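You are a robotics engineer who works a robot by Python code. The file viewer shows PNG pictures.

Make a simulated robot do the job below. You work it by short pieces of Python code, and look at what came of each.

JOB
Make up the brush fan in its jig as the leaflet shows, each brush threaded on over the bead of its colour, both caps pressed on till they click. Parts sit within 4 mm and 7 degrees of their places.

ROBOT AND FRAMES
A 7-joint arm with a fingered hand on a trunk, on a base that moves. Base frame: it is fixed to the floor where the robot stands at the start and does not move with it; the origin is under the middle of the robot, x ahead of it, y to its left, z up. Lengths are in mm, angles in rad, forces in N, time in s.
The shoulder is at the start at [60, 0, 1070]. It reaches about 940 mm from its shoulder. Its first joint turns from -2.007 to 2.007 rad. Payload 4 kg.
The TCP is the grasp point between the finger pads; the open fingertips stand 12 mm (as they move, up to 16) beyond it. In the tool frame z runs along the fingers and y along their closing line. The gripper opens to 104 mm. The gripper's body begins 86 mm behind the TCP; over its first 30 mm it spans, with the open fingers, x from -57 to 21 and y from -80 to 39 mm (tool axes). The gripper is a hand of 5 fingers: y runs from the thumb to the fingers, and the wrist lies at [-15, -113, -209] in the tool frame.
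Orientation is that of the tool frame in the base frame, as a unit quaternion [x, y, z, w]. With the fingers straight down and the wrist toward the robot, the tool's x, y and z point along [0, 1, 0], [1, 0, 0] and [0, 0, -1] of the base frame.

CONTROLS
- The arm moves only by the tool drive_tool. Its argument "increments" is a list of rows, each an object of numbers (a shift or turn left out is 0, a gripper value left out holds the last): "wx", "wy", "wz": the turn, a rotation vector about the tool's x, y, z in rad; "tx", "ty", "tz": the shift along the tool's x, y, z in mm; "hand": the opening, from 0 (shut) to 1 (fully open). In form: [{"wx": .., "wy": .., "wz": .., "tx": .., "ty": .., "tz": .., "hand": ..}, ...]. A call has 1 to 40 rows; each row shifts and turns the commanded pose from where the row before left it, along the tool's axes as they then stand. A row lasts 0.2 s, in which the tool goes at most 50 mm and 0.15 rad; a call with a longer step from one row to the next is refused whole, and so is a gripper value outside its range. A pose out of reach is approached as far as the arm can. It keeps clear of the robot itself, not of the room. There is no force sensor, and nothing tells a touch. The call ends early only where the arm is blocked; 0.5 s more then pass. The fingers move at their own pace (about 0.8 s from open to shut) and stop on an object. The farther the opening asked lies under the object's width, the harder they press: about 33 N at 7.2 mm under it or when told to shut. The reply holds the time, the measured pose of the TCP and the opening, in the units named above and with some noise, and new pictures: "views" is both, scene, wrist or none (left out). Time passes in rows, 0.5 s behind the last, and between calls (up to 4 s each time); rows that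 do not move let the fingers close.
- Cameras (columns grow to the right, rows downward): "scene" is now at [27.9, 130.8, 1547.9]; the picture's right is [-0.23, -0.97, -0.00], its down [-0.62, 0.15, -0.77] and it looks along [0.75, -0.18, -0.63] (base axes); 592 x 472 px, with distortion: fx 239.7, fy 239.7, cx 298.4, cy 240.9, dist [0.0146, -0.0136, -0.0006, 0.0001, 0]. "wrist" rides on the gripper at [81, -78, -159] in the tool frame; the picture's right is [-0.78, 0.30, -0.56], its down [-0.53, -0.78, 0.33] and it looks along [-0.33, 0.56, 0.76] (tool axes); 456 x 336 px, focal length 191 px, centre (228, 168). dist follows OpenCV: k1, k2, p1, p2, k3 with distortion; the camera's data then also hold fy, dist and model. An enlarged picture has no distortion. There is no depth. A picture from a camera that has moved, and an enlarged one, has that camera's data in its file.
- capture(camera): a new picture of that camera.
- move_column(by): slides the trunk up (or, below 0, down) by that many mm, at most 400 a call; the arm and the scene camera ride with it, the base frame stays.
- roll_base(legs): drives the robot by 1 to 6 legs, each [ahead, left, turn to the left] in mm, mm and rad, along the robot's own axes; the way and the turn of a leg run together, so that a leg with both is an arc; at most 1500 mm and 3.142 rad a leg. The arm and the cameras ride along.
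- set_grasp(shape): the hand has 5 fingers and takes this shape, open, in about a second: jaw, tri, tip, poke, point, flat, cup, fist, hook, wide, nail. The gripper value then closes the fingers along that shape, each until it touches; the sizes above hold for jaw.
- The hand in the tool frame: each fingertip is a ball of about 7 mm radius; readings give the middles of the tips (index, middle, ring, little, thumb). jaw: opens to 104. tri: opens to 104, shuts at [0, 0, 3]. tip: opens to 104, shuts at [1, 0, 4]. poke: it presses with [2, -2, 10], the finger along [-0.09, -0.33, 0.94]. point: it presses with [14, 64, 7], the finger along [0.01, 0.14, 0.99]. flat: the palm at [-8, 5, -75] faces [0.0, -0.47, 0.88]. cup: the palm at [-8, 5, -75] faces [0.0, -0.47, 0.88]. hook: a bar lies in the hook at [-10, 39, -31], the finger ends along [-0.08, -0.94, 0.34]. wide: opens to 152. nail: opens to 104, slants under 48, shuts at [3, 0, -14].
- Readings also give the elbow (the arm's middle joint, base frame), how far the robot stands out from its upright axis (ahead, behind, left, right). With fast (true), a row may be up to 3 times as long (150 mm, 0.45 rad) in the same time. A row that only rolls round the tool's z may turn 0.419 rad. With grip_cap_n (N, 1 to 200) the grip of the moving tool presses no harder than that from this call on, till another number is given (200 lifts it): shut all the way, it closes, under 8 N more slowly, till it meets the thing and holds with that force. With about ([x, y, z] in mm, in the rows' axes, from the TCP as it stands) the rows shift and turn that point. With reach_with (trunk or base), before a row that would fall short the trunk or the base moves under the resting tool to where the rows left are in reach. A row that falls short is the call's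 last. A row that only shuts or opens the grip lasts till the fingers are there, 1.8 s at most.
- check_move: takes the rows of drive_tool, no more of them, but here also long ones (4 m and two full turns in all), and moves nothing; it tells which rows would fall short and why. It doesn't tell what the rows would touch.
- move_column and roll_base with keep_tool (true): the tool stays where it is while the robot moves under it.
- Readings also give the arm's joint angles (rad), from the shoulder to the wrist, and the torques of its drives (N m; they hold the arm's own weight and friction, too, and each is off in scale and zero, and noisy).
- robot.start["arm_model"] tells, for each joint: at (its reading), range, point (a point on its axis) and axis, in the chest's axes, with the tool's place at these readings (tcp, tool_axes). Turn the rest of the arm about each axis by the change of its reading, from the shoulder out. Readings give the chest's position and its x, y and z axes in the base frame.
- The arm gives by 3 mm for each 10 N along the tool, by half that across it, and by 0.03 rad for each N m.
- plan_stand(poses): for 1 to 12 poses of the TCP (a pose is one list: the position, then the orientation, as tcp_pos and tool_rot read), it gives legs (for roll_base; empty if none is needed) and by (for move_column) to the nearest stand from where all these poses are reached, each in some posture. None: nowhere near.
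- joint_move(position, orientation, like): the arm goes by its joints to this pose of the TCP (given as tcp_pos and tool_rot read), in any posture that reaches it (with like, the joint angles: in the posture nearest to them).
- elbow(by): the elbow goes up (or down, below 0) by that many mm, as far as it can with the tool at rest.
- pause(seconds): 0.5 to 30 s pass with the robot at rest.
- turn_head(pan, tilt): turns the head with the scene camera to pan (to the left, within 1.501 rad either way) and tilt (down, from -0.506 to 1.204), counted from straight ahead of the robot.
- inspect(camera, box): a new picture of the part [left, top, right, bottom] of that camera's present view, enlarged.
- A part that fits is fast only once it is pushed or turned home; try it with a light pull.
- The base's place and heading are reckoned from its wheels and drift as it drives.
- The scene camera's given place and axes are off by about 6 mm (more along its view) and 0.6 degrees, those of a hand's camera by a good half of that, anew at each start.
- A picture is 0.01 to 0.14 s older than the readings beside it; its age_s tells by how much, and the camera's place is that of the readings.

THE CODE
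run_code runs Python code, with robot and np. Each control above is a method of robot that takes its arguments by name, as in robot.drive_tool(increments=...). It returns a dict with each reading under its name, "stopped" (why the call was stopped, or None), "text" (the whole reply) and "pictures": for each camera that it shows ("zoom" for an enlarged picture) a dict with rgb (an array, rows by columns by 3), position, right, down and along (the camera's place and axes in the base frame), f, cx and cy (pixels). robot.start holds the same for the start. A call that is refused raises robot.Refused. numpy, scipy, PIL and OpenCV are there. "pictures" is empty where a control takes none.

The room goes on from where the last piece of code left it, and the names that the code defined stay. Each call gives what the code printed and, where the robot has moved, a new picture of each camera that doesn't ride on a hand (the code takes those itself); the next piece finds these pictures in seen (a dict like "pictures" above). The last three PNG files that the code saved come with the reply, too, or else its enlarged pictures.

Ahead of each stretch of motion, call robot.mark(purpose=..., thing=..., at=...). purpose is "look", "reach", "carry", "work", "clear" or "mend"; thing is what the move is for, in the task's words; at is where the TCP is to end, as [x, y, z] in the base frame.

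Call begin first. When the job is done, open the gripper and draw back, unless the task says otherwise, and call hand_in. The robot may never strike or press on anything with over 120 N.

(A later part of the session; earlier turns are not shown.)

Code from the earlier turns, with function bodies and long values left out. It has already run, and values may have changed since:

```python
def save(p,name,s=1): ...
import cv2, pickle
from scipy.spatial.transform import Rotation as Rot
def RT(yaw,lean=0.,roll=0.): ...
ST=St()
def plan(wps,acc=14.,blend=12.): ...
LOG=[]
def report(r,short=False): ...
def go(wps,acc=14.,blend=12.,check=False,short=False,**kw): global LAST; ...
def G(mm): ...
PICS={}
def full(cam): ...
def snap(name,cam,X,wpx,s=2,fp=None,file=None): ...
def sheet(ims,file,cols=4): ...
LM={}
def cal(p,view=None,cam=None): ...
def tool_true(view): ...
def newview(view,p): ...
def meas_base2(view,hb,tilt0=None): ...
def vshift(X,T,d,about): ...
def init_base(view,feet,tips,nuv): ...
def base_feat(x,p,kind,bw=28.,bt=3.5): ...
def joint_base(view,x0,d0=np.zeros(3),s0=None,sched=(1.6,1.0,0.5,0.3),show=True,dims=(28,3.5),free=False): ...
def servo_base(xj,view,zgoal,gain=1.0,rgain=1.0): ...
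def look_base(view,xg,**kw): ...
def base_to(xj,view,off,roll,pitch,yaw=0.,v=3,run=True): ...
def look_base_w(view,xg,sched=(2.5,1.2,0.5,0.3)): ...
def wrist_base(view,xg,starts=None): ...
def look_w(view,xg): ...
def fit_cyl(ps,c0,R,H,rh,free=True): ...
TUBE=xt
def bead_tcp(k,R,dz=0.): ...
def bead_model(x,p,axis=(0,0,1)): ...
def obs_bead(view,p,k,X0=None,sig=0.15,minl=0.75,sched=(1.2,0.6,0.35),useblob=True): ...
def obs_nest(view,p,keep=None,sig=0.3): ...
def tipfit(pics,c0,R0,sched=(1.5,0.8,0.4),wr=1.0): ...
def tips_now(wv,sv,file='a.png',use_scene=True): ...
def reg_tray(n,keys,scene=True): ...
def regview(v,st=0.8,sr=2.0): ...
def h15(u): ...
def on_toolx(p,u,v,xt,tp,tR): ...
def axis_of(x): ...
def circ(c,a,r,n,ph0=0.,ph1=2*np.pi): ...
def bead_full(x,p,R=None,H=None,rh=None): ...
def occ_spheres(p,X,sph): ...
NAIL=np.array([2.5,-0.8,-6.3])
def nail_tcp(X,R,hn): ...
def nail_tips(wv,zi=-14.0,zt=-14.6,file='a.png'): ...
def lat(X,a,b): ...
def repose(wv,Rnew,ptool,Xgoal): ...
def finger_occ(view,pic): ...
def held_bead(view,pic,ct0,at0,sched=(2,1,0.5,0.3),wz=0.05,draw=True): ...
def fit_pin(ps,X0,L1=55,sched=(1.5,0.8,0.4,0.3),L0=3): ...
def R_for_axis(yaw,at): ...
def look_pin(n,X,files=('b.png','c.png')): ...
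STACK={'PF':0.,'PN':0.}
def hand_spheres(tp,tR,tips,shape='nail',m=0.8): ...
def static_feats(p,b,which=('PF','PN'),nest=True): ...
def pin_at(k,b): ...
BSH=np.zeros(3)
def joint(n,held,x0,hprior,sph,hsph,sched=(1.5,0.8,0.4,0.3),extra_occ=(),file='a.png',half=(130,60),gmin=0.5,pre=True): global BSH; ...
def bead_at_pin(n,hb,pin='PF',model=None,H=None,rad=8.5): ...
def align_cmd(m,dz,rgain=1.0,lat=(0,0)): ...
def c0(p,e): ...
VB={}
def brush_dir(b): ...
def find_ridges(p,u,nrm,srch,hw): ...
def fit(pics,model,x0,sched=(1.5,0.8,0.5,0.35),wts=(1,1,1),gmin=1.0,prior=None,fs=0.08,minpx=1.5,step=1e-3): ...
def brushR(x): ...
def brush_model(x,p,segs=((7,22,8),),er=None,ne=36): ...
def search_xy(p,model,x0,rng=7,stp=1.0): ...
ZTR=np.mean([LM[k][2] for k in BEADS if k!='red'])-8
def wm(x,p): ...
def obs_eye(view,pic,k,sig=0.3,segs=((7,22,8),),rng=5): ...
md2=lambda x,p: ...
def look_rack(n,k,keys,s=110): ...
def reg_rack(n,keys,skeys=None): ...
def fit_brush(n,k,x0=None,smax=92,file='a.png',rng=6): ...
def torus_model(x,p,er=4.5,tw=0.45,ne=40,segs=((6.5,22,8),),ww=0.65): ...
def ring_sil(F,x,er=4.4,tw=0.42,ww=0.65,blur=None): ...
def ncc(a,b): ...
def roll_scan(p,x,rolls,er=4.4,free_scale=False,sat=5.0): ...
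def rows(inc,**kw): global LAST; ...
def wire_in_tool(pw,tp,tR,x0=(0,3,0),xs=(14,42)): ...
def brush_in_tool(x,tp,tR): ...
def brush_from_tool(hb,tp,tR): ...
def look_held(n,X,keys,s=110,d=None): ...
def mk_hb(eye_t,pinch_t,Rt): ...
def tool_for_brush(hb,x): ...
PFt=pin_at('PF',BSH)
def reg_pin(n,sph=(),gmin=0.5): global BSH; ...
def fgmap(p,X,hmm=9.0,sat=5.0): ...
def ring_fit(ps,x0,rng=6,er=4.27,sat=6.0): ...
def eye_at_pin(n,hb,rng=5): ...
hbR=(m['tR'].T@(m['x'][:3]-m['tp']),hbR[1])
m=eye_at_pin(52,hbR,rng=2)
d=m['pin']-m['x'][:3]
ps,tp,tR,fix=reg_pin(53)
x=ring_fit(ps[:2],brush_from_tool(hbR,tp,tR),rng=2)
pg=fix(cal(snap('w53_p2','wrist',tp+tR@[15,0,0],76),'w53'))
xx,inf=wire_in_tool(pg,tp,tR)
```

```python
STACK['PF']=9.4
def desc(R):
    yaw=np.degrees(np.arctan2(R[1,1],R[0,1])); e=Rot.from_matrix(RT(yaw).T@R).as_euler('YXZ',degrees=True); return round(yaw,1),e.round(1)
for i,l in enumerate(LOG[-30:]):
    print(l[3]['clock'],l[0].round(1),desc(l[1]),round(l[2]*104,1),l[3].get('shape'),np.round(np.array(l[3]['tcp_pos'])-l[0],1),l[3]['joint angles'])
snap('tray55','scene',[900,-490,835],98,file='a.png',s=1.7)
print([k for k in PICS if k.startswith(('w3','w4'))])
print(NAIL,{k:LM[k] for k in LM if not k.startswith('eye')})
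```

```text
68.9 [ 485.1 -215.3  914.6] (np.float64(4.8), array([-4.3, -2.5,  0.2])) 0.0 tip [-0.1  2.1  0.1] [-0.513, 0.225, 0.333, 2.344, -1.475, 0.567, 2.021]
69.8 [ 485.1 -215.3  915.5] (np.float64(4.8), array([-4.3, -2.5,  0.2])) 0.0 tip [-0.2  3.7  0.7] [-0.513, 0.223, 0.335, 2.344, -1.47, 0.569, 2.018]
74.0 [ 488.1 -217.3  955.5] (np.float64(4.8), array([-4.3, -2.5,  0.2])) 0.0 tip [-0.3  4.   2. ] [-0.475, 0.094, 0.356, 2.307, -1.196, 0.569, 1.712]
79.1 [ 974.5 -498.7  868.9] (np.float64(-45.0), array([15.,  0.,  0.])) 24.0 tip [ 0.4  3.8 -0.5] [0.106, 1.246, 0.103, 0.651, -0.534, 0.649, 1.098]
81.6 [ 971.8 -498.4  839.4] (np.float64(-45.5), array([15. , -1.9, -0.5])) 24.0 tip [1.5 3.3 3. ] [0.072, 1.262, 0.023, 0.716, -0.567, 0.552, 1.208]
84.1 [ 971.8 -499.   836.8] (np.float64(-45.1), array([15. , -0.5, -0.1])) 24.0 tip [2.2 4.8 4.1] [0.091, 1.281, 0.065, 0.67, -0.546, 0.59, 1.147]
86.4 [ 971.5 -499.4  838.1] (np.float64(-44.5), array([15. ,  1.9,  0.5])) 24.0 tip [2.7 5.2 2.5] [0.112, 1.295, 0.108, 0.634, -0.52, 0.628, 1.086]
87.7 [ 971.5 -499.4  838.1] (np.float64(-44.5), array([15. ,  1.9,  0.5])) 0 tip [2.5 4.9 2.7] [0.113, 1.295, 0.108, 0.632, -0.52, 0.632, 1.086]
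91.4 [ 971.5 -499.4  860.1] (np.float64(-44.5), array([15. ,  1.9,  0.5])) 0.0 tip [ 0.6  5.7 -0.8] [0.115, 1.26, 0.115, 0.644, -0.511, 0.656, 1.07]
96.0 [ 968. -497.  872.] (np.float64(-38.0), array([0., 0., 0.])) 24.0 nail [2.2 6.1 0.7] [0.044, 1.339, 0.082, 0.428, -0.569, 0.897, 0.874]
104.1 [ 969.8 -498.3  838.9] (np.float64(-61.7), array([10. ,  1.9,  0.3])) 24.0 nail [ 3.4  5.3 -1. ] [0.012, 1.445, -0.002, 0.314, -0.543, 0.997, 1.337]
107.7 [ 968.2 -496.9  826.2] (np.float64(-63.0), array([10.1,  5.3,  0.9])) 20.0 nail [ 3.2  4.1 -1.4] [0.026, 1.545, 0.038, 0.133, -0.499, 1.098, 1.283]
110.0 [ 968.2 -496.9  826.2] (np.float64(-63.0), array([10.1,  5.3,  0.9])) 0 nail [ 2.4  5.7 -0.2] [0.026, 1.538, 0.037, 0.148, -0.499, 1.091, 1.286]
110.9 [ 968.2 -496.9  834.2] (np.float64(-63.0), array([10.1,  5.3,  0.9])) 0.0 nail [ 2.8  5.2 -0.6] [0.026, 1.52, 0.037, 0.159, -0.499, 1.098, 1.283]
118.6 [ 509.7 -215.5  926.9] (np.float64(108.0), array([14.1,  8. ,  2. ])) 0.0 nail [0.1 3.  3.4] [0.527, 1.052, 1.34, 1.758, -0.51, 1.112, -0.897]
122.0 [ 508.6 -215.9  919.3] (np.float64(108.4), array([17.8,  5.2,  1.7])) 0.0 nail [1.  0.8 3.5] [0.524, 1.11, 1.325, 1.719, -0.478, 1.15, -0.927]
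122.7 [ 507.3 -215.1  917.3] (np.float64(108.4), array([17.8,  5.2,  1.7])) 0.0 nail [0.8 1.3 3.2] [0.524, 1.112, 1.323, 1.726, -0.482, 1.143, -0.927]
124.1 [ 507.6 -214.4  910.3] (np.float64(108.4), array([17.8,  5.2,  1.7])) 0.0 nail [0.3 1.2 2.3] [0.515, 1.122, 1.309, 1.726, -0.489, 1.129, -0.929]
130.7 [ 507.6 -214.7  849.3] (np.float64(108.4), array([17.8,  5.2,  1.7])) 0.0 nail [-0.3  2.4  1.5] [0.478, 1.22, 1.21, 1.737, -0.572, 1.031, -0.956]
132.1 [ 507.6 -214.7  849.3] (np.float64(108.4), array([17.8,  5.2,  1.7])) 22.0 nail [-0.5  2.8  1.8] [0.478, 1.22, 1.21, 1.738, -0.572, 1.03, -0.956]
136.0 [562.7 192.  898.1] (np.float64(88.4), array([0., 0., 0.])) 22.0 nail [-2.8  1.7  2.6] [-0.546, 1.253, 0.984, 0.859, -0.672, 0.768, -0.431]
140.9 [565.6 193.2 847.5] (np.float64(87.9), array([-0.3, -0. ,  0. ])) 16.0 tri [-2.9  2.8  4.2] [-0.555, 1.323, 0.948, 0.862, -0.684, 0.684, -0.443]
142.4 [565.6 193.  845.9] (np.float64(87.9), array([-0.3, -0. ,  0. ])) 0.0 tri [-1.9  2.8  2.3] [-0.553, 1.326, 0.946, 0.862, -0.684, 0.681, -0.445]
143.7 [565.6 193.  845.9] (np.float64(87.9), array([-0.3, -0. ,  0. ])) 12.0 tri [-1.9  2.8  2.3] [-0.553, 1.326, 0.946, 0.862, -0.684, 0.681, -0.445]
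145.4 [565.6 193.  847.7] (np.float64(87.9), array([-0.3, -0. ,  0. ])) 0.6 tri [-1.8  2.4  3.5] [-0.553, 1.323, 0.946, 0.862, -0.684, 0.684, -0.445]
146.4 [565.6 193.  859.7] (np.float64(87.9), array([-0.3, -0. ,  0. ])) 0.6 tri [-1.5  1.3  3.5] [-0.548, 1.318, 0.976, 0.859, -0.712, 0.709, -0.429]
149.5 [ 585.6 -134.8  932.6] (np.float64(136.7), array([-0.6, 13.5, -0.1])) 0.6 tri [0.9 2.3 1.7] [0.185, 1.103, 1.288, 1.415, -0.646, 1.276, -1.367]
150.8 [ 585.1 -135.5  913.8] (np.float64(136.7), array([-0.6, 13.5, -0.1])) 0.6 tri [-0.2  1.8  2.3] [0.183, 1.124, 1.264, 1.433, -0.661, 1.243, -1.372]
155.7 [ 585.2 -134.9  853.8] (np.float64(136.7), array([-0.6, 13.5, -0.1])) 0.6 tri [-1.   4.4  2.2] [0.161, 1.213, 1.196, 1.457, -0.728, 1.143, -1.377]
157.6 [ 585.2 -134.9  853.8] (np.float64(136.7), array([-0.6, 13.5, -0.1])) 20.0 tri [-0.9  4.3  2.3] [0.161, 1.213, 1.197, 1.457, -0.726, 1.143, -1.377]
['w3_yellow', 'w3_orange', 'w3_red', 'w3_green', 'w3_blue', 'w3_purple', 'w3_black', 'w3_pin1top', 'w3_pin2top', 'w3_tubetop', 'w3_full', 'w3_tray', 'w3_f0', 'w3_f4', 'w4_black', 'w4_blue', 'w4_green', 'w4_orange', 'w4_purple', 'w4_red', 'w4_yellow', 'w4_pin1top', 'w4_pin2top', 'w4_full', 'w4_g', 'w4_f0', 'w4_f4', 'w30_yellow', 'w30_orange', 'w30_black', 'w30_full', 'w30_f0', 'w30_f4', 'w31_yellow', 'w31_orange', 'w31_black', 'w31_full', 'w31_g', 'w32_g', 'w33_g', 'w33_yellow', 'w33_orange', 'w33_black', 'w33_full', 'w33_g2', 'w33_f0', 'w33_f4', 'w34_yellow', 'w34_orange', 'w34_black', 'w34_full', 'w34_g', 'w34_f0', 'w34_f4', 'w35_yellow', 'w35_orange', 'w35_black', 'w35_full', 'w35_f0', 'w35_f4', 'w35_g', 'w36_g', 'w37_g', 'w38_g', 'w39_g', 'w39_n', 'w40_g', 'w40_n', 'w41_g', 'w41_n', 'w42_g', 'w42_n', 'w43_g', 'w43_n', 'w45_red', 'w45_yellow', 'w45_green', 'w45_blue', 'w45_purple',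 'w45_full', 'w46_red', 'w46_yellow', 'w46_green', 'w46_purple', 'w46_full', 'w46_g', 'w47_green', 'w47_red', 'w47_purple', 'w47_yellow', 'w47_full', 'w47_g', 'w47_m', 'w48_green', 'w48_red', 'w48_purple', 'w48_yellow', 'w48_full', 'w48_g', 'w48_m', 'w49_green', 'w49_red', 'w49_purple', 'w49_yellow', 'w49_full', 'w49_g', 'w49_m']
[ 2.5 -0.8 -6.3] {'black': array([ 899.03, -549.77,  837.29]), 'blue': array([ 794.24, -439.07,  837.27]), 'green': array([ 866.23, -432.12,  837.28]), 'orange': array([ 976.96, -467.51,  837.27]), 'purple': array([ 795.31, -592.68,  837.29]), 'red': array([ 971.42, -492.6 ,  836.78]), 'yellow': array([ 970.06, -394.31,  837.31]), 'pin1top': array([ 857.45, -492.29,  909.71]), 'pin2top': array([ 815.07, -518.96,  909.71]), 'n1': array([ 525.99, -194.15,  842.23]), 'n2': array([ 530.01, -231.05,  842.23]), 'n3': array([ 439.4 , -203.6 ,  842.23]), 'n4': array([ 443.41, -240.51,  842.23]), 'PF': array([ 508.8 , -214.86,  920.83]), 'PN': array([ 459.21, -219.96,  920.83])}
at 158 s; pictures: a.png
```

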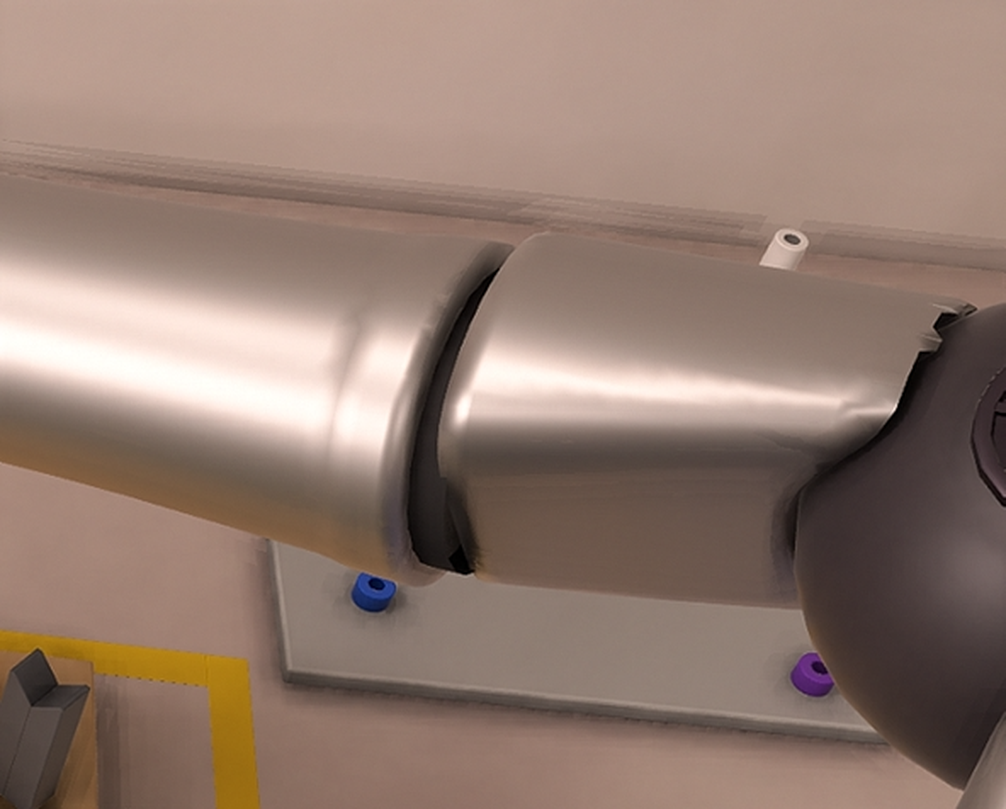

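```python
for l in LOG[-22:-9]:
    if l[3].get('shape')=='nail': print(round(l[2]*104,1),l[3]['finger_gap'],l[3]['fingertips'])
def boxpts(c4,zb,st=1.5):
    a,b,c,d=[np.array(v,float) for v in c4]; n=int(np.linalg.norm(b-a)/st)+2; m_=int(np.linalg.norm(d-a)/st)+2; P=[]
    for s in np.linspace(0,1,n):
        for t in np.linspace(0,1,m_):
            q=(a*(1-s)+b*s)*(1-t)+(d*(1-s)+c*s)*t; P.append(q)
            if s in(0,1) or t in(0,1): P+= [np.r_[q[:2],z] for z in np.arange(zb,q[2],st)]
    return np.array(P)
def cylpts(top,r,zb=ZTR):
    t=np.linspace(0,2*np.pi,28,endpoint=False); return np.array([[top[0]+r*np.cos(a),top[1]+r*np.sin(a),z] for a in t for z in np.r_[np.arange(zb,top[2],2),top[2]]]+[top])
OB=dict(plate=boxpts([(944.3,-421.5,833.5),(917,-420,832.6),(916.4,-497,840.8),(942.7,-498,840.2)],ZTR),
 rail1=boxpts([(951,-487.5,835.3),(960,-487.5,835.3),(960,-530,835.3),(951,-530,835.3)],ZTR),
 rail2=boxpts([(923,-489,836),(932,-489,836),(932,-533,836),(923,-533,836)],ZTR),
 rails3=boxpts([(885,-562,836),(905,-560,836),(910,-602,836),(890,-604,836)],ZTR),
 ring=cylpts(np.array([959.5,-531.4,838]),13),tube=cylpts(np.array(TUBE if np.shape(TUBE)==(3,) else [960.7,-574.9,893.8]),6),
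 cap1=cylpts(np.array([897,-402.6,840.5]),7.2),cap2=cylpts(np.array([854.2,-582.7,840.5]),7.2))
for k in ['orange','yellow','green','blue','purple','black']: OB[k]=cylpts(LM[k],7)
def nail_tips_at(op): return (np.array([3.0,5.9+op/2,-13.5]),np.array([3.0,-9.6-op/2,-14.6]))
def clear(tp,tR,op,skip=(),ob=None):
    S=hand_spheres(tp,tR,nail_tips_at(op),m=0); C=np.array([s[0] for s in S]); r=np.array([s[1] for s in S]); out={}
    for k,P in (ob or OB).items():
        if k in skip: continue
        out[k]=(np.linalg.norm(P[:,None]-C[None],axis=2)-r).min()
    k=min(out,key=out.get); return k,round(out[k],1),round((C[:,2]-r).min()-ZTR,1)
SH=np.array([185,-423,1070.]); WR=np.array([-15,-113,-209.])
for k in ['orange']:
    for yaw in (-50,-55,-60,-65,-70,-75):
        print(k,yaw,[(lean,clear(nail_tcp(LM[k],RT(yaw,lean,4),3),RT(yaw,lean,4),20,[k]),round(np.linalg.norm(nail_tcp(LM[k],RT(yaw,lean,4),3)+RT(yaw,lean,4)@WR-SH))) for lean in (10,14,18)])
R=RT(-63,10.1,5.3); print('red was',np.linalg.norm(np.array([968.2,-496.9,826.2])+R@WR-SH), nail_tcp(LM['red'],R,3))
import matplotlib; matplotlib.use('Agg'); import matplotlib.pyplot as plt
plt.figure(figsize=(8,8))
for k,P in OB.items(): plt.plot(-P[:,1],P[:,0],'.',ms=2); plt.text(-P[:,1].mean(),P[:,0].mean(),k)
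plt.axis('equal'); plt.grid(); plt.savefig('a.png'); plt.close()
save(PICS['w3_tray'],'b.png',2)
```

```text
24.0 25.4 [[3.2, 17.5, -14.3], [-8.5, -3.3, -48.9], [-24.6, -7.1, -56.8], [-37.0, -8.4, -63.5], [2.3, -20.2, -16.0]]
24.0 24.4 [[1.8, 19.0, -14.2], [-9.3, -3.7, -46.6], [-24.9, -6.5, -54.7], [-35.8, -8.0, -61.9], [1.4, -19.7, -15.3]]
20.0 20.8 [[3.6, 18.3, -13.8], [-9.3, -3.7, -46.6], [-24.9, -6.5, -54.7], [-35.8, -7.3, -60.4], [1.2, -17.1, -15.0]]
0 8.5 [[3.0, 9.6, -13.2], [-8.4, -4.3, -53.9], [-25.9, -5.7, -60.8], [-35.3, -7.2, -67.5], [3.1, -13.5, -15.3]]
0.0 6.6 [[2.6, 10.2, -13.1], [-8.8, -2.6, -53.4], [-25.1, -5.4, -62.4], [-35.3, -7.2, -67.5], [3.1, -13.5, -15.3]]
0.0 6.5 [[2.6, 10.2, -13.1], [-8.8, -2.6, -53.4], [-24.4, -5.1, -61.9], [-37.4, -6.9, -67.8], [2.5, -13.4, -14.4]]
0.0 6.5 [[2.6, 10.2, -13.1], [-8.8, -2.6, -53.4], [-24.4, -5.1, -61.9], [-37.4, -6.9, -67.8], [2.5, -13.4, -14.4]]
0.0 6.5 [[2.6, 10.2, -13.1], [-8.8, -2.6, -53.4], [-24.4, -5.1, -61.9], [-37.4, -6.9, -67.8], [2.5, -13.4, -14.4]]
0.0 6.5 [[2.6, 10.2, -13.1], [-8.8, -2.6, -53.4], [-24.4, -5.1, -61.9], [-37.4, -6.9, -67.8], [2.5, -13.4, -14.4]]
0.0 6.6 [[2.6, 10.2, -13.1], [-8.8, -2.6, -53.4], [-24.4, -5.1, -61.9], [-37.4, -6.9, -67.8], [2.5, -13.4, -14.4]]
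22.0 22.0 [[2.7, 18.7, -13.0], [-8.6, -4.0, -47.0], [-24.7, -8.7, -56.1], [-37.4, -7.8, -61.8], [1.9, -19.1, -14.9]]
22.0 21.7 [[2.7, 18.7, -13.0], [-8.6, -4.0, -47.0], [-25.0, -6.9, -55.0], [-36.5, -8.3, -61.9], [1.9, -19.1, -14.9]]
orange -50 [(10, ('plate', np.float64(0.7), np.float64(2.2)), 689), (14, ('plate', np.float64(0.1), np.float64(2.2)), 678), (18, ('plate', np.float64(-0.5), np.float64(2.1)), 668)]
orange -55 [(10, ('plate', np.float64(1.9), np.float64(2.2)), 693), (14, ('plate', np.float64(1.2), np.float64(2.2)), 681), (18, ('plate', np.float64(0.5), np.float64(2.1)), 671)]
orange -60 [(10, ('plate', np.float64(3.6), np.float64(2.2)), 698), (14, ('plate', np.float64(2.8), np.float64(2.2)), 685), (18, ('plate', np.float64(2.0), np.float64(2.1)), 674)]
orange -65 [(10, ('plate', np.float64(5.6), np.float64(2.2)), 703), (14, ('plate', np.float64(4.8), np.float64(2.2)), 690), (18, ('plate', np.float64(3.9), np.float64(2.1)), 678)]
orange -70 [(10, ('plate', np.float64(8.1), np.float64(2.2)), 709), (14, ('plate', np.float64(6.2), np.float64(2.2)), 696), (18, ('plate', np.float64(2.8), np.float64(2.1)), 684)]
orange -75 [(10, ('plate', np.float64(8.6), np.float64(2.2)), 716), (14, ('plate', np.float64(5.2), np.float64(2.2)), 703), (18, ('plate', np.float64(1.8), np.float64(2.1)), 690)]
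red was 694.4423818181967 [ 970.31 -493.4   825.6 ]
Traceback (most recent call last):
  File "code116", line 31, in <module>
    import matplotlib; matplotlib.use('Agg'); import matplotlib.pyplot as plt
    ^^^^^^^^^^^^^^^^^
ModuleNotFoundError: No module named 'matplotlib'
at 158 s; pictures: none, as the robot has not moved
```

```python
def slerpR(Ra,Rb,t,yawdir=None):
    """between two fingers-down orientations, by yaw and tilt separately"""
    ya,ea=desc(Ra); yb,eb=desc(Rb)
    return RT(ya+(yb-ya)*t)@Rot.from_euler('YXZ',ea+(eb-ea)*t,degrees=True).as_matrix()
def desc(R):
    yaw=float(np.degrees(np.arctan2(R[1,1],R[0,1]))); e=Rot.from_matrix(RT(yaw).T@R).as_euler('YXZ',degrees=True); return yaw,e
def checked(wps,acc=14.,blend=12.):
    rws,_=plan(wps,acc,blend); c=robot.check_move(increments=rws[:40]); ok='every row is in reach' in c['text']
    print(len(rws),'rows:',c['text'].split('\n')[0] if ok else c['text']); return ok
OFFT=np.array([2.6,4.9,-0.6])
Ro=RT(-63,13,4); pg_=nail_tcp(LM['orange'],Ro,3)-OFFT; print(pg_)
R0=ST.R.copy(); hov=pg_+[0,0,45]
wps=[dict(p=ST.p+[2,-2,40],v=22),dict(p=ST.p+[15,-15,90],R=slerpR(R0,Ro,0.06)),dict(p=[760,-310,970],R=slerpR(R0,Ro,0.5)),dict(p=[945,-455,925],R=slerpR(R0,Ro,0.92)),dict(p=hov,R=Ro,v=30)]
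if checked(wps+[dict(p=pg_)]):
    robot.mark(purpose='reach',thing='orange bead',at=[round(float(v),1) for v in pg_+OFFT])
    go(wps); r=robot.set_grasp(shape='nail'); LAST=r; ST.hand=1.0; report(r)
    reg_tray(56,['orange','yellow','black','green'],scene=False); tp,tR=tool_true('w56'); print(tp-ST.p,np.degrees(Rot.from_matrix(tR@ST.R.T).as_rotvec()))
    save(PICS['w56_full'],'a.png',2); snap('s56_j','scene',[590,-170,850],120,file='b.png',s=1.5)
```

```text
[ 973.62 -473.19  826.14]
34 rows: every row is in reach
t 165.0 tcp [ 975.3 -467.6  868.9] err [ 1.68  5.59 -2.24] rot err(mrad) [3. 8. 8.] gap 17.6 stopped None
   tips [7.7, 16.7, 3.9] [-0.5, -17.7, 2.4] q [0.0, 1.388, 0.058, 0.34, -0.557, 1.019, 1.37] chest [125.3, -422.7, 1070.2]
t 165.9 tcp [ 975.1 -467.7  869.4] err [ 1.48  5.49 -1.74] rot err(mrad) [-1.  7.  7.] gap 96.1 stopped None
   tips [0.5, 55.9, 3.1] [-0.1, -59.0, 2.6] q [0.0, 1.386, 0.058, 0.344, -0.559, 1.018, 1.37] chest [125.3, -422.7, 1070.2]
wrist offsets [[-0.04, -0.44, 0.22], [-0.14, -0.21, 0.25], [-0.51, -0.31, 0.11]]
reg w56 [ 0.09  0.21 -0.88 -0.85  0.29  0.03] rms 0.83 3
[ 2.05  5.59 -1.59] [-0.21  0.53  0.38]
at 167 s; pictures: scene, a.png, b.png
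```

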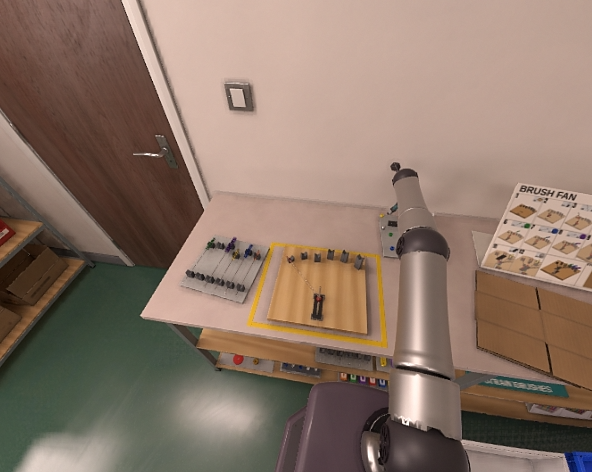

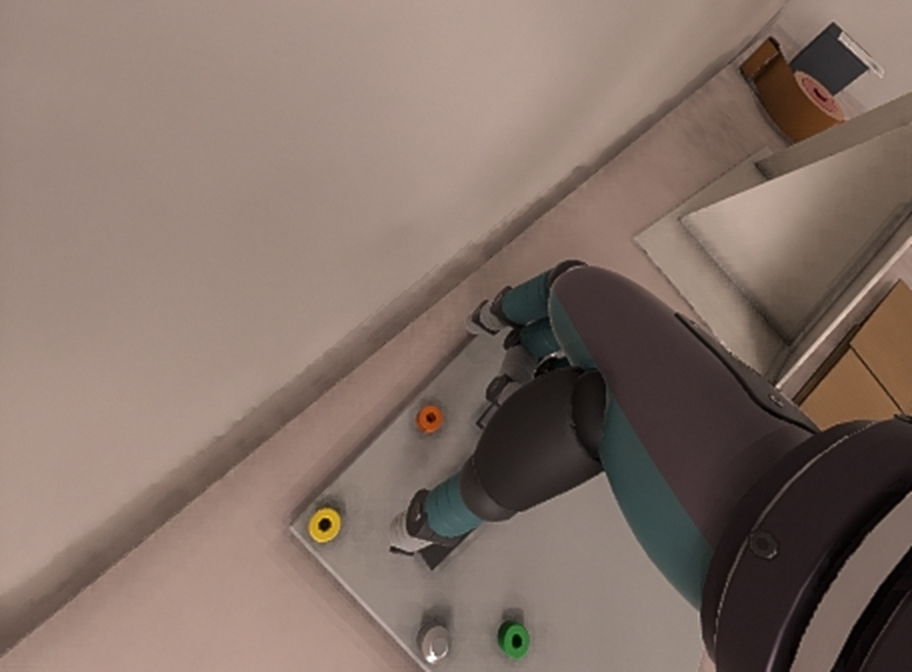

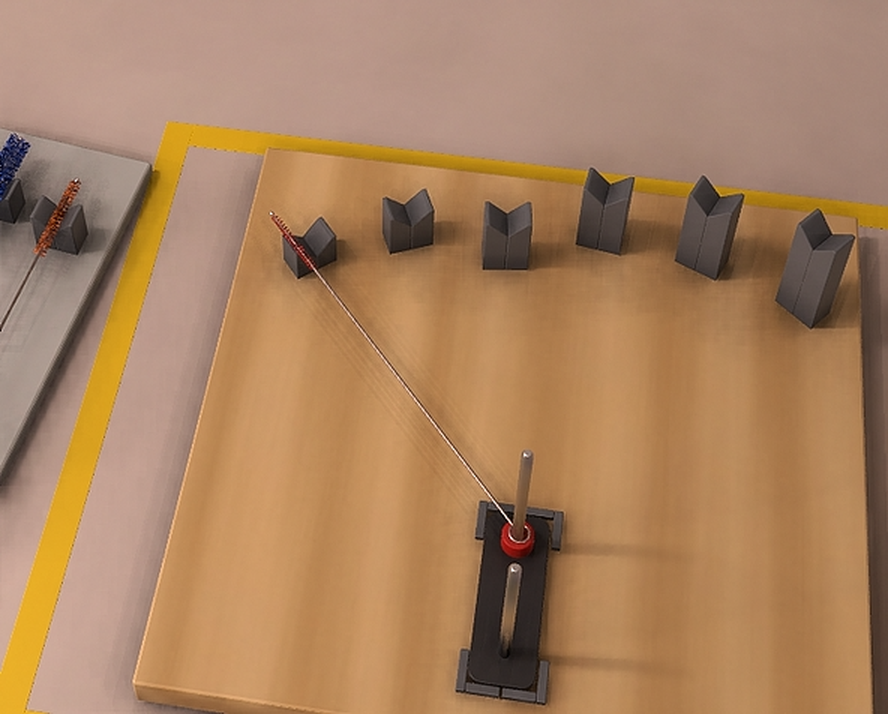

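```python
pc=repose('w56',ST.R,NAIL,np.r_[LM['orange'][:2],ZTR+3.3]); print(pc,pc-pg_)
go([dict(p=pc+[0,0,30],hand=G(22),v=12),dict(p=pc+[0,0,8],hand=G(20),v=12),dict(p=pc,v=5)],blend=2)
def check_nail(n,k,keys,scene=False):
    reg_tray(n,keys,scene=scene); wv='w%d'%n; tp,tR=tool_true(wv); tips=nail_tips(wv,file=None)
    N=tp+tR@NAIL; print('tool-cmd',tp-ST.p,'nail point - bead',N[:2]-LM[k][:2],'in tool',(tR.T@(N-np.r_[LM[k][:2],N[2]]))[:2],'nail height',round(N[2]-ZTR,1),'ball heights',[round(t[2]-ZTR,1) for t in tips],
      'bead off tips line',round(float(np.cross((tips[0]-tips[1])[:2],(LM[k]-tips[1])[:2])/np.linalg.norm((tips[0]-tips[1])[:2])),2))
    snap(wv+'_g','wrist',LM[k],90,file='b.png'); return tp,tR,tips
tp,tR,tips=check_nail(57,'orange',['orange','yellow','green'])
```

```text
[ 974.12 -473.91  827.45] [ 0.5  -0.72  1.3 ]
t 171.8 tcp [ 974.9 -469.5  826.7] err [ 0.78  4.41 -0.75] rot err(mrad) [-1.  7.  7.] gap 20.3 stopped None
   tips [2.5, 17.0, -14.1] [2.1, -17.6, -14.8] q [-0.002, 1.454, 0.044, 0.33, -0.56, 0.967, 1.398] chest [125.3, -422.7, 1070.2]
wrist offsets [[0.05, -1.06, 0.23], [-0.22, -0.5, 0.33]]
reg w57 [-0.15  0.38 -1.5  -0.32 -0.2  -2.88] rms 0.14 2
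0 tool [  2.55  17.29 -14.  ] r 6.76 [(25, 26)]
4 tool [  1.36 -16.81 -14.6 ] r 7.77 [(24, 25)]
tool-cmd [ 1.45  5.39 -1.  ] nail point - bead [-0.59 -0.2 ] in tool [-0.6 -0.1] nail height 3.9 ball heights [np.float64(10.2), np.float64(12.8)] bead off tips line 2.93
at 172 s; pictures: scene, b.png
```

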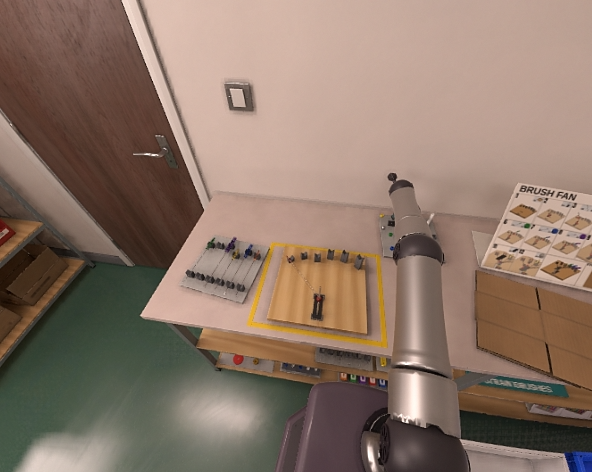

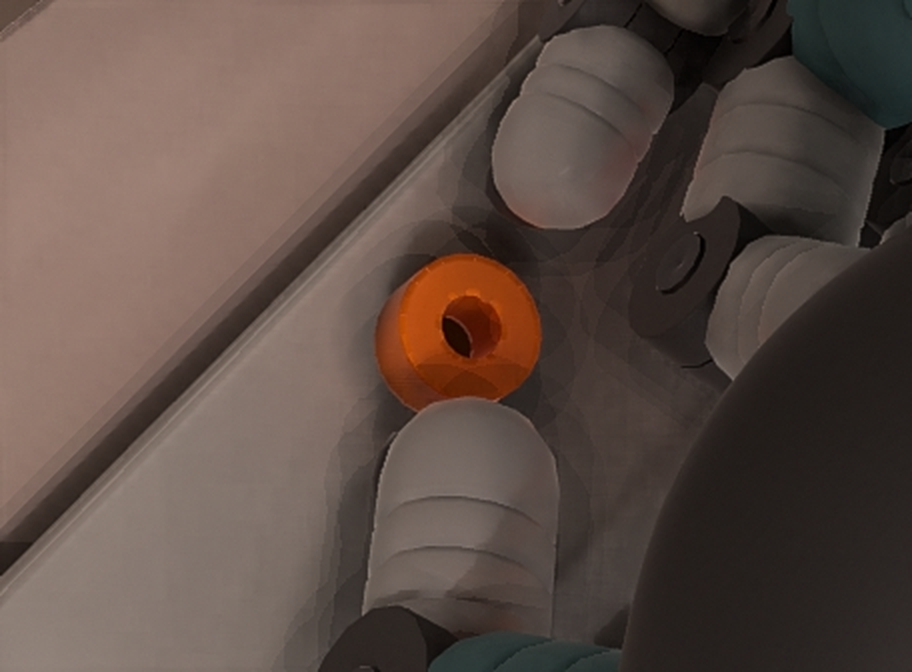

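```python
for v,k in (('w35','red'),('w57','orange')):
    tp_,tR_=tool_true(v); q=cal(PICS[v+'_g'],v); x,inf=fit([q],bead_model,LM[k],sched=(2,1,0.5),prior=lambda x:(x[2]-837.3)*0.5)
    print(v,x,inf['inl'],'top in tool',tR_.T@(x-tp_),'mid in tool',tR_.T@(x-[0,0,4]-tp_),'nail h',(tp_+tR_@NAIL)[2]-ZTR)
sheet([cv2.resize(PICS[n]['rgb'],(684,504)) for n in ('w35_g','w36_g','w37_g','w38_g')],'a.png',2)
```

```text
w35 [ 972.19 -492.93  837.28] 69 top in tool [  1.89   0.06 -11.17] mid in tool [ 1.23  0.44 -7.25] nail h 3.3967006585062336
w57 [ 976.93 -467.44  837.39] 71 top in tool [  4.02  -1.06 -10.26] mid in tool [ 3.16 -0.79 -6.37] nail h 3.892295256338798
at 172 s; pictures: a.png
```

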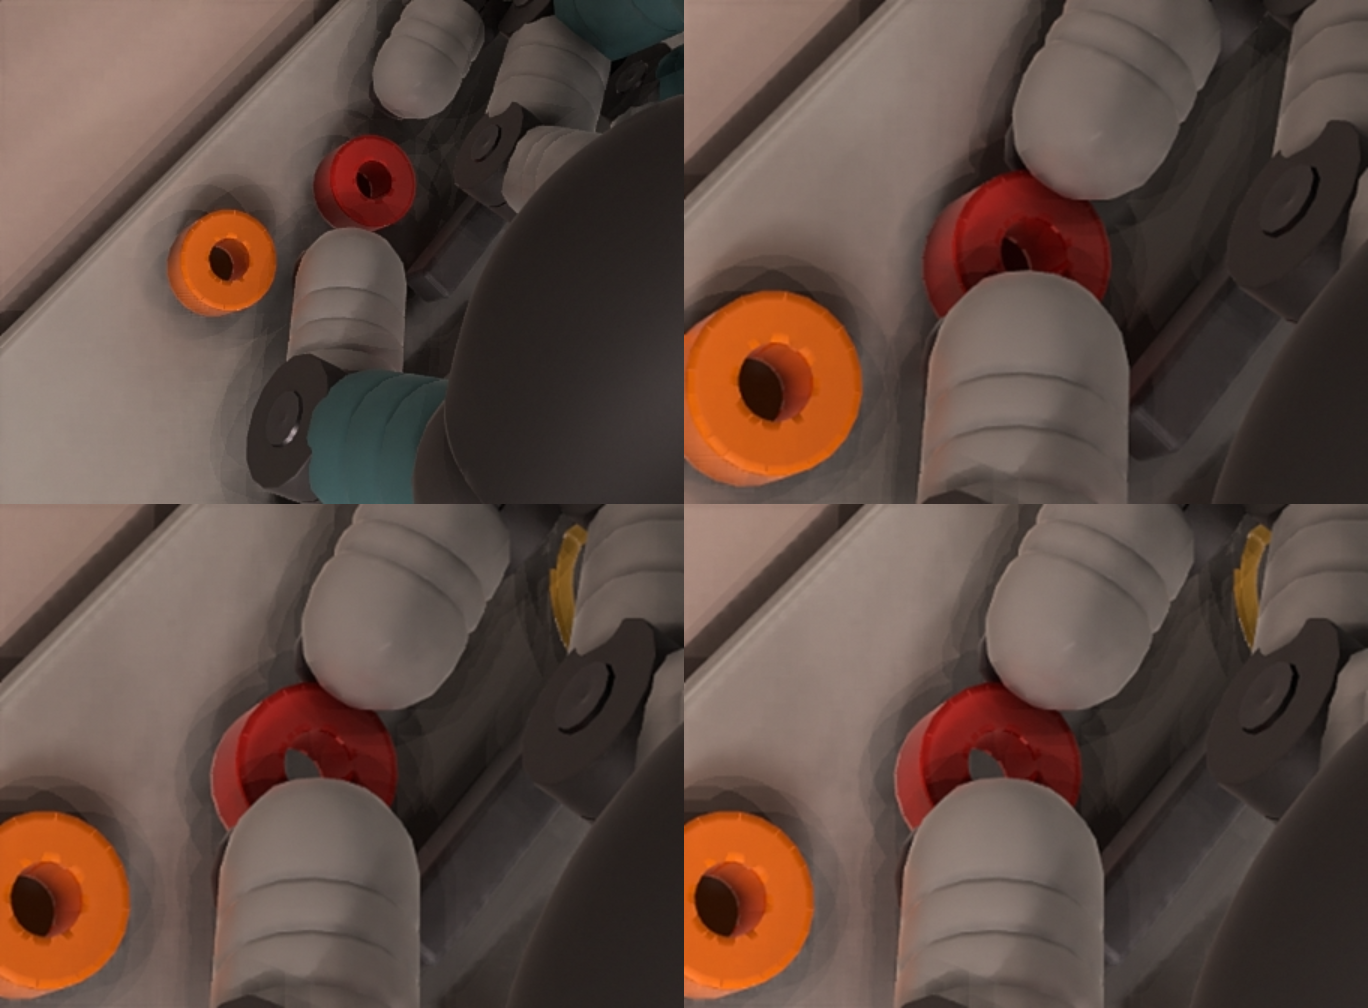

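```python
dv=ST.R.T@(np.array([0,0,-0.9])+ST.R[:,0]*[1,1,0]*0.4)
rows([dict(tx=dv[0],ty=dv[1],tz=dv[2]),dict(hand=0.0)],grip_cap_n=5)
robot.mark(purpose='carry',thing='orange bead',at=[508,-214,860])
go(dict(p=ST.p+[0,0,10],v=6)); print(LAST['fingertips'])
p=snap('w58_g','wrist',LM['orange']+[0,0,10],60,file='b.png'); newview('w58',p)
ct,at,im=held_bead('w58',p,np.array([3.5,-2.0,-10]),ST.R.T@[0,0,1.]); sheet([im],'a.png',1)
```

```text
t 173.4 tcp [ 975.4 -469.3  826.5] err [ 0.93  4.43 -0.05] rot err(mrad) [-0.  6.  7.] gap 7.0 stopped None
   tips [4.0, 10.4, -13.3] [3.8, -12.5, -14.7] q [-0.002, 1.459, 0.044, 0.321, -0.559, 0.97, 1.396] chest [125.2, -422.7, 1070.2]
[[4.0, 10.4, -13.3], [-9.3, -3.9, -54.5], [-25.1, -6.5, -60.5], [-35.9, -7.9, -65.9], [3.8, -12.5, -14.7]]
t 174.3 tcp [ 975.1 -466.8  833.9] err [ 0.63  6.93 -2.65] rot err(mrad) [1. 8. 6.] gap 6.8 stopped None
   tips [4.0, 10.4, -13.3] [3.9, -13.7, -14.6] q [-0.002, 1.447, 0.044, 0.323, -0.557, 0.981, 1.391] chest [125.3, -422.7, 1070.2]
[[4.0, 10.4, -13.3], [-8.1, -3.1, -56.4], [-25.4, -6.2, -64.2], [-36.7, -6.8, -69.2], [3.9, -13.7, -14.6]]
w58 top (tool) [  6.07  -2.68 -10.87] axis (tool) [ 0.11 -0.15 -0.98] tilt deg (world) [-7.5  1.3] 68 76 tips [  3.9    9.68 -14.  ] [  2.49 -12.76 -14.6 ]
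at 174 s; pictures: scene, b.png, a.png
```

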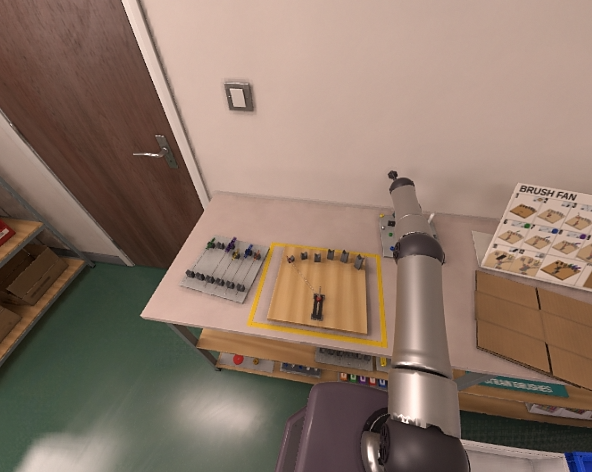

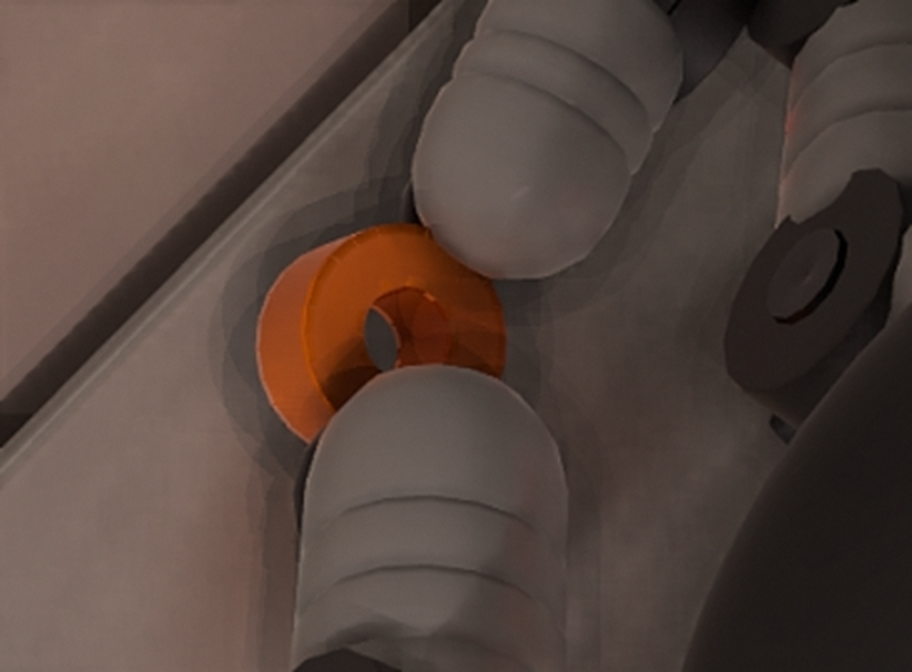

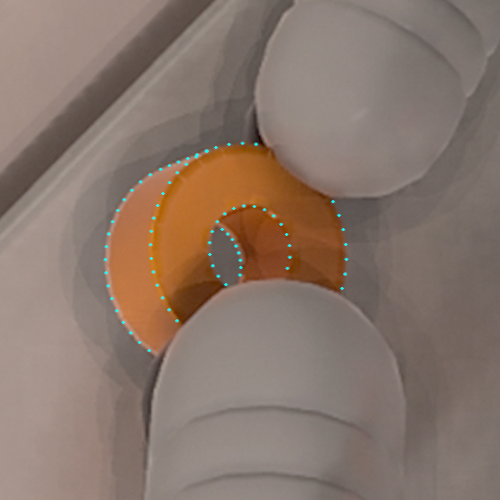

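```python
p2=snap('w59_g','wrist',LM['orange']+[0,0,10],60); newview('w59',p2)
ct2,at2,im=held_bead('w59',p2,ct,at); print(ct2-ct,p2['cx'],p['cx'],p2['cy'],p['cy'])
dif=np.abs(p2['rgb'].astype(int)-p['rgb'].astype(int)).astype(np.uint8)
sheet([p['rgb'],p2['rgb'],np.clip(dif*4,0,255).astype(np.uint8)],'a.png',3)
print(robot.capture(camera='wrist')['text'][:200])
```

```text
w59 top (tool) [  6.07  -2.69 -10.86] axis (tool) [ 0.11 -0.15 -0.98] tilt deg (world) [-7.52  1.44] 70 76 tips [  3.9    9.68 -14.  ] [  2.5  -12.75 -14.6 ]
[-0.   -0.01  0.01] 213.1 213.1 -74.7 -74.7
taken
at 174 s; pictures: a.png
```

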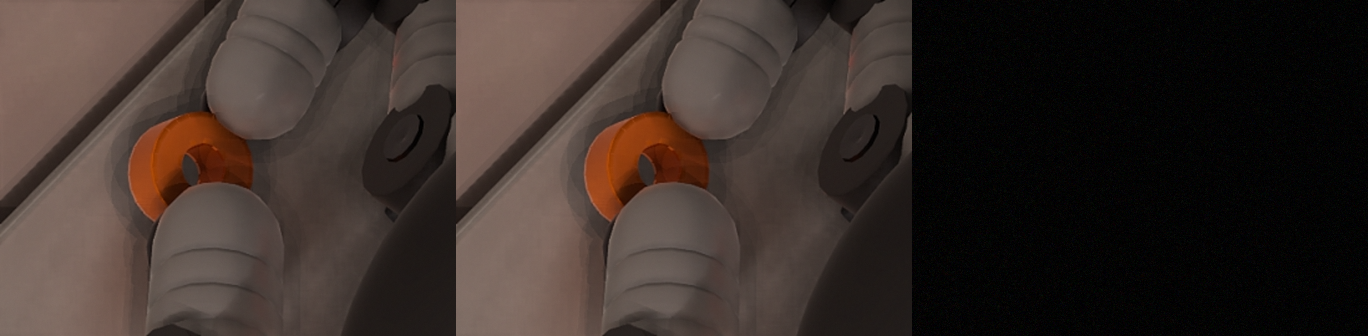

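```python
r=robot.pause(seconds=2); LAST=r; report(r)
p2=snap('w59_g','wrist',LM['orange']+[0,0,10],60,file='b.png'); newview('w59',p2)
ct2,at2,im=held_bead('w59',p2,ct,at); print(ct2-ct,at2-at)
```

```text
t 176.3 tcp [ 975.2 -466.8  833.9] err [ 0.73  6.93 -2.65] rot err(mrad) [ 1. 10.  6.] gap 6.8 stopped None
   tips [4.0, 10.4, -13.3] [3.9, -13.7, -14.6] q [-0.002, 1.447, 0.044, 0.323, -0.557, 0.981, 1.389] chest [125.3, -422.7, 1070.2]
w59 top (tool) [  6.05  -2.68 -10.83] axis (tool) [ 0.11 -0.15 -0.98] tilt deg (world) [-7.57  1.48] 69 76 tips [  3.9    9.67 -14.  ] [  2.5  -12.75 -14.6 ]
[-0.02 -0.    0.04] [ 0. -0.  0.]
at 176 s; pictures: scene, b.png
```

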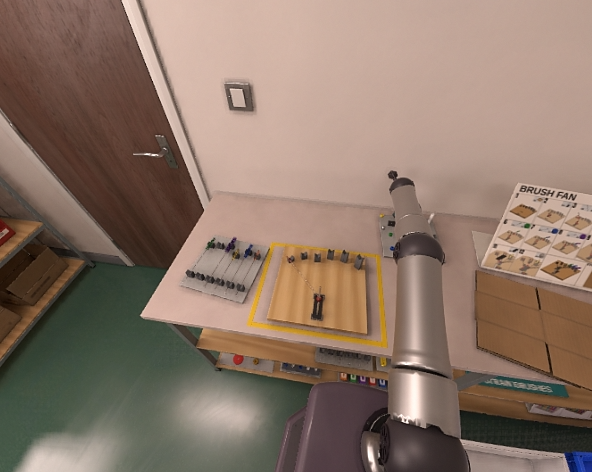

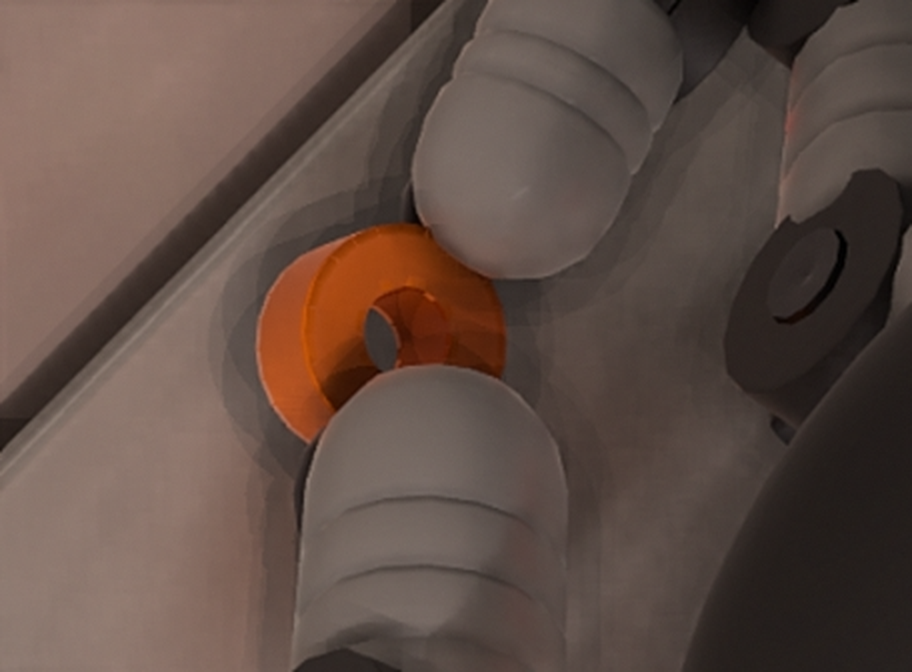

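```python
del OB['orange']
def carry_bead(hb,n,yaw=108,H=8,pin='PF',hover=10,via=None,off=(0.4,1.6,3.0)):
    Rj=R_for_axis(yaw,hb[1]); P=pin_at(pin,BSH); pt=P+[0,0,hover+H]-Rj@hb[0]-off; R0=ST.R.copy(); p0=ST.p.copy()
    mid=(p0+pt)/2
    wps=[dict(p=p0+[0,0,25],v=20),dict(p=np.r_[(p0*0.93+pt*0.07)[:2],915],R=slerpR(R0,Rj,0.06)),dict(p=np.r_[mid[:2],965],R=slerpR(R0,Rj,0.5)),dict(p=pt+[14,-8,18],R=slerpR(R0,Rj,0.97)),dict(p=pt,R=Rj,v=18)]
    if not checked(wps): return
    go(wps); look_pin(n,P+[0,0,hover/2+4]); return True
a0=at2+[0.05,0.04,0]; a0/=np.linalg.norm(a0); hbo=(ct2+[-0.8,0.8,1.6],a0)
if carry_bead(hbo,60): m=bead_at_pin(60,hbo)
```

```text
28 rows: every row is in reach
t 183.4 tcp [ 512.9 -211.2  926.6] err [1.34 2.72 0.88] rot err(mrad) [ 4. 12.  5.] gap 6.3 stopped None
   tips [3.8, 8.8, -12.5] [3.4, -12.2, -14.9] q [0.567, 1.066, 1.377, 1.803, -0.557, 1.047, -0.918] chest [124.4, -423.0, 1069.8]
reg [-1.53 -0.2  -0.61  3.21  0.99 -0.95  0.36 -0.06 -0.5   0.16  0.57  0.09] [(40, 152), (57, 152), (105, 152), (126, 152)] held [(61, 142), (83, 142)] of [72, 83] med 0.069 tool-cmd [1.33 2.65 0.99]
bottom - pin tip [0.18 0.25 8.06] tilt [1.99 4.35] in tool [ 5.59 -1.96 -9.09] [ 0.11 -0.05 -0.99]
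at 183 s; pictures: scene, b.png, c.png, a.png
```

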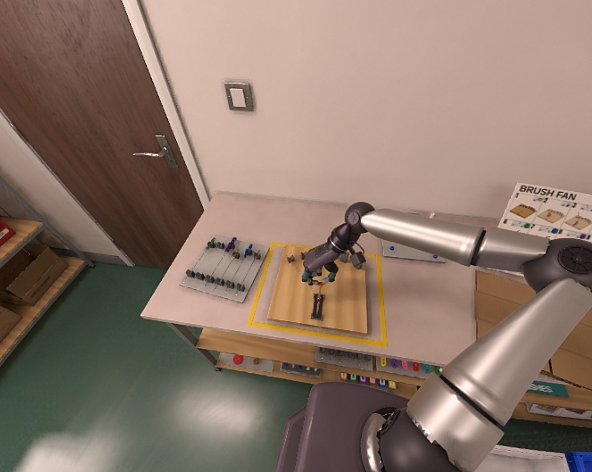

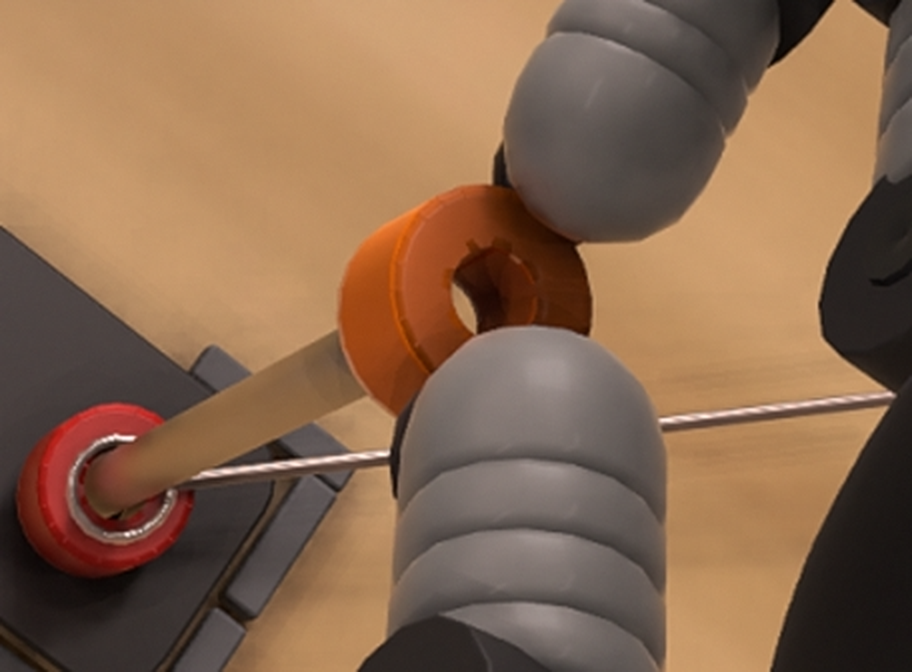

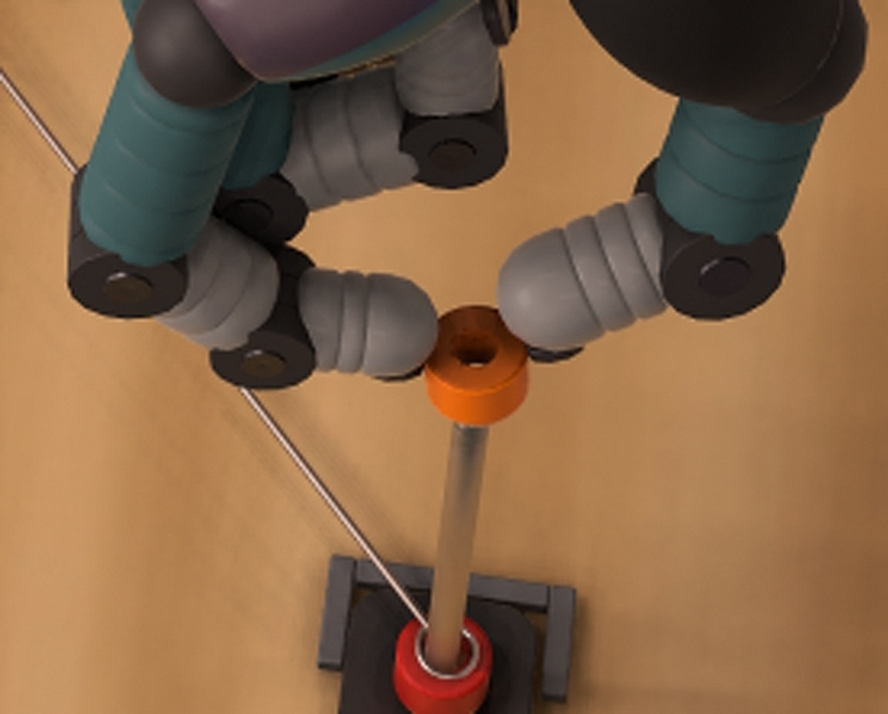

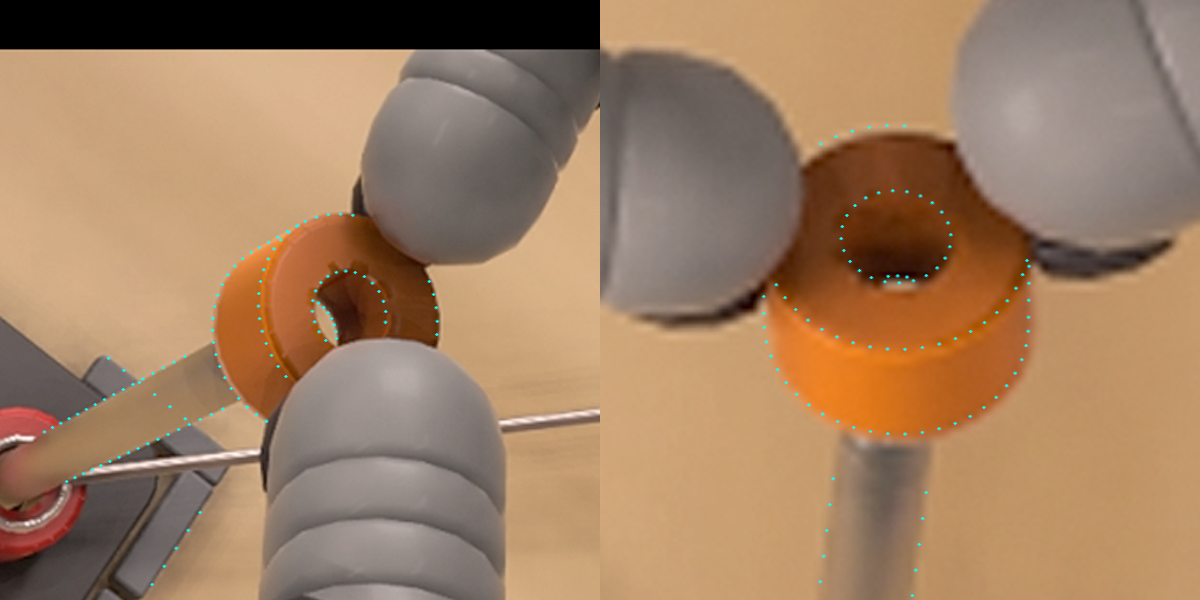

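```python
pc,Rc=align_cmd(m,2.5,rgain=0.85); go(dict(p=pc,R=Rc,v=8))
look_pin(61,m['pin']+[0,0,5]); m=bead_at_pin(61,m['hb'])
```

```text
t 184.8 tcp [ 512.2 -212.   922.9] err [0.76 2.04 2.46] rot err(mrad) [-1.  8.  5.] gap 6.3 stopped None
   tips [3.6, 8.8, -12.6] [3.4, -12.2, -14.9] q [0.616, 1.091, 1.395, 1.847, -0.569, 0.983, -0.955] chest [124.4, -423.1, 1069.8]
reg [ 0.49  0.31  0.54  4.41  0.06 -2.11  0.23 -0.04 -0.37  0.17  0.55  0.08] [(40, 152), (55, 152), (105, 152), (124, 152)] held [(54, 142), (84, 142)] of [75, 85] med 0.084 tool-cmd [0.82 2.67 1.45]
bottom - pin tip [-0.87 -0.04  3.  ] tilt [ 2.18 -0.75] in tool [ 5.76 -2.23 -9.08] [ 0.09 -0.08 -0.99]
at 185 s; pictures: scene, b.png, c.png, a.png
```

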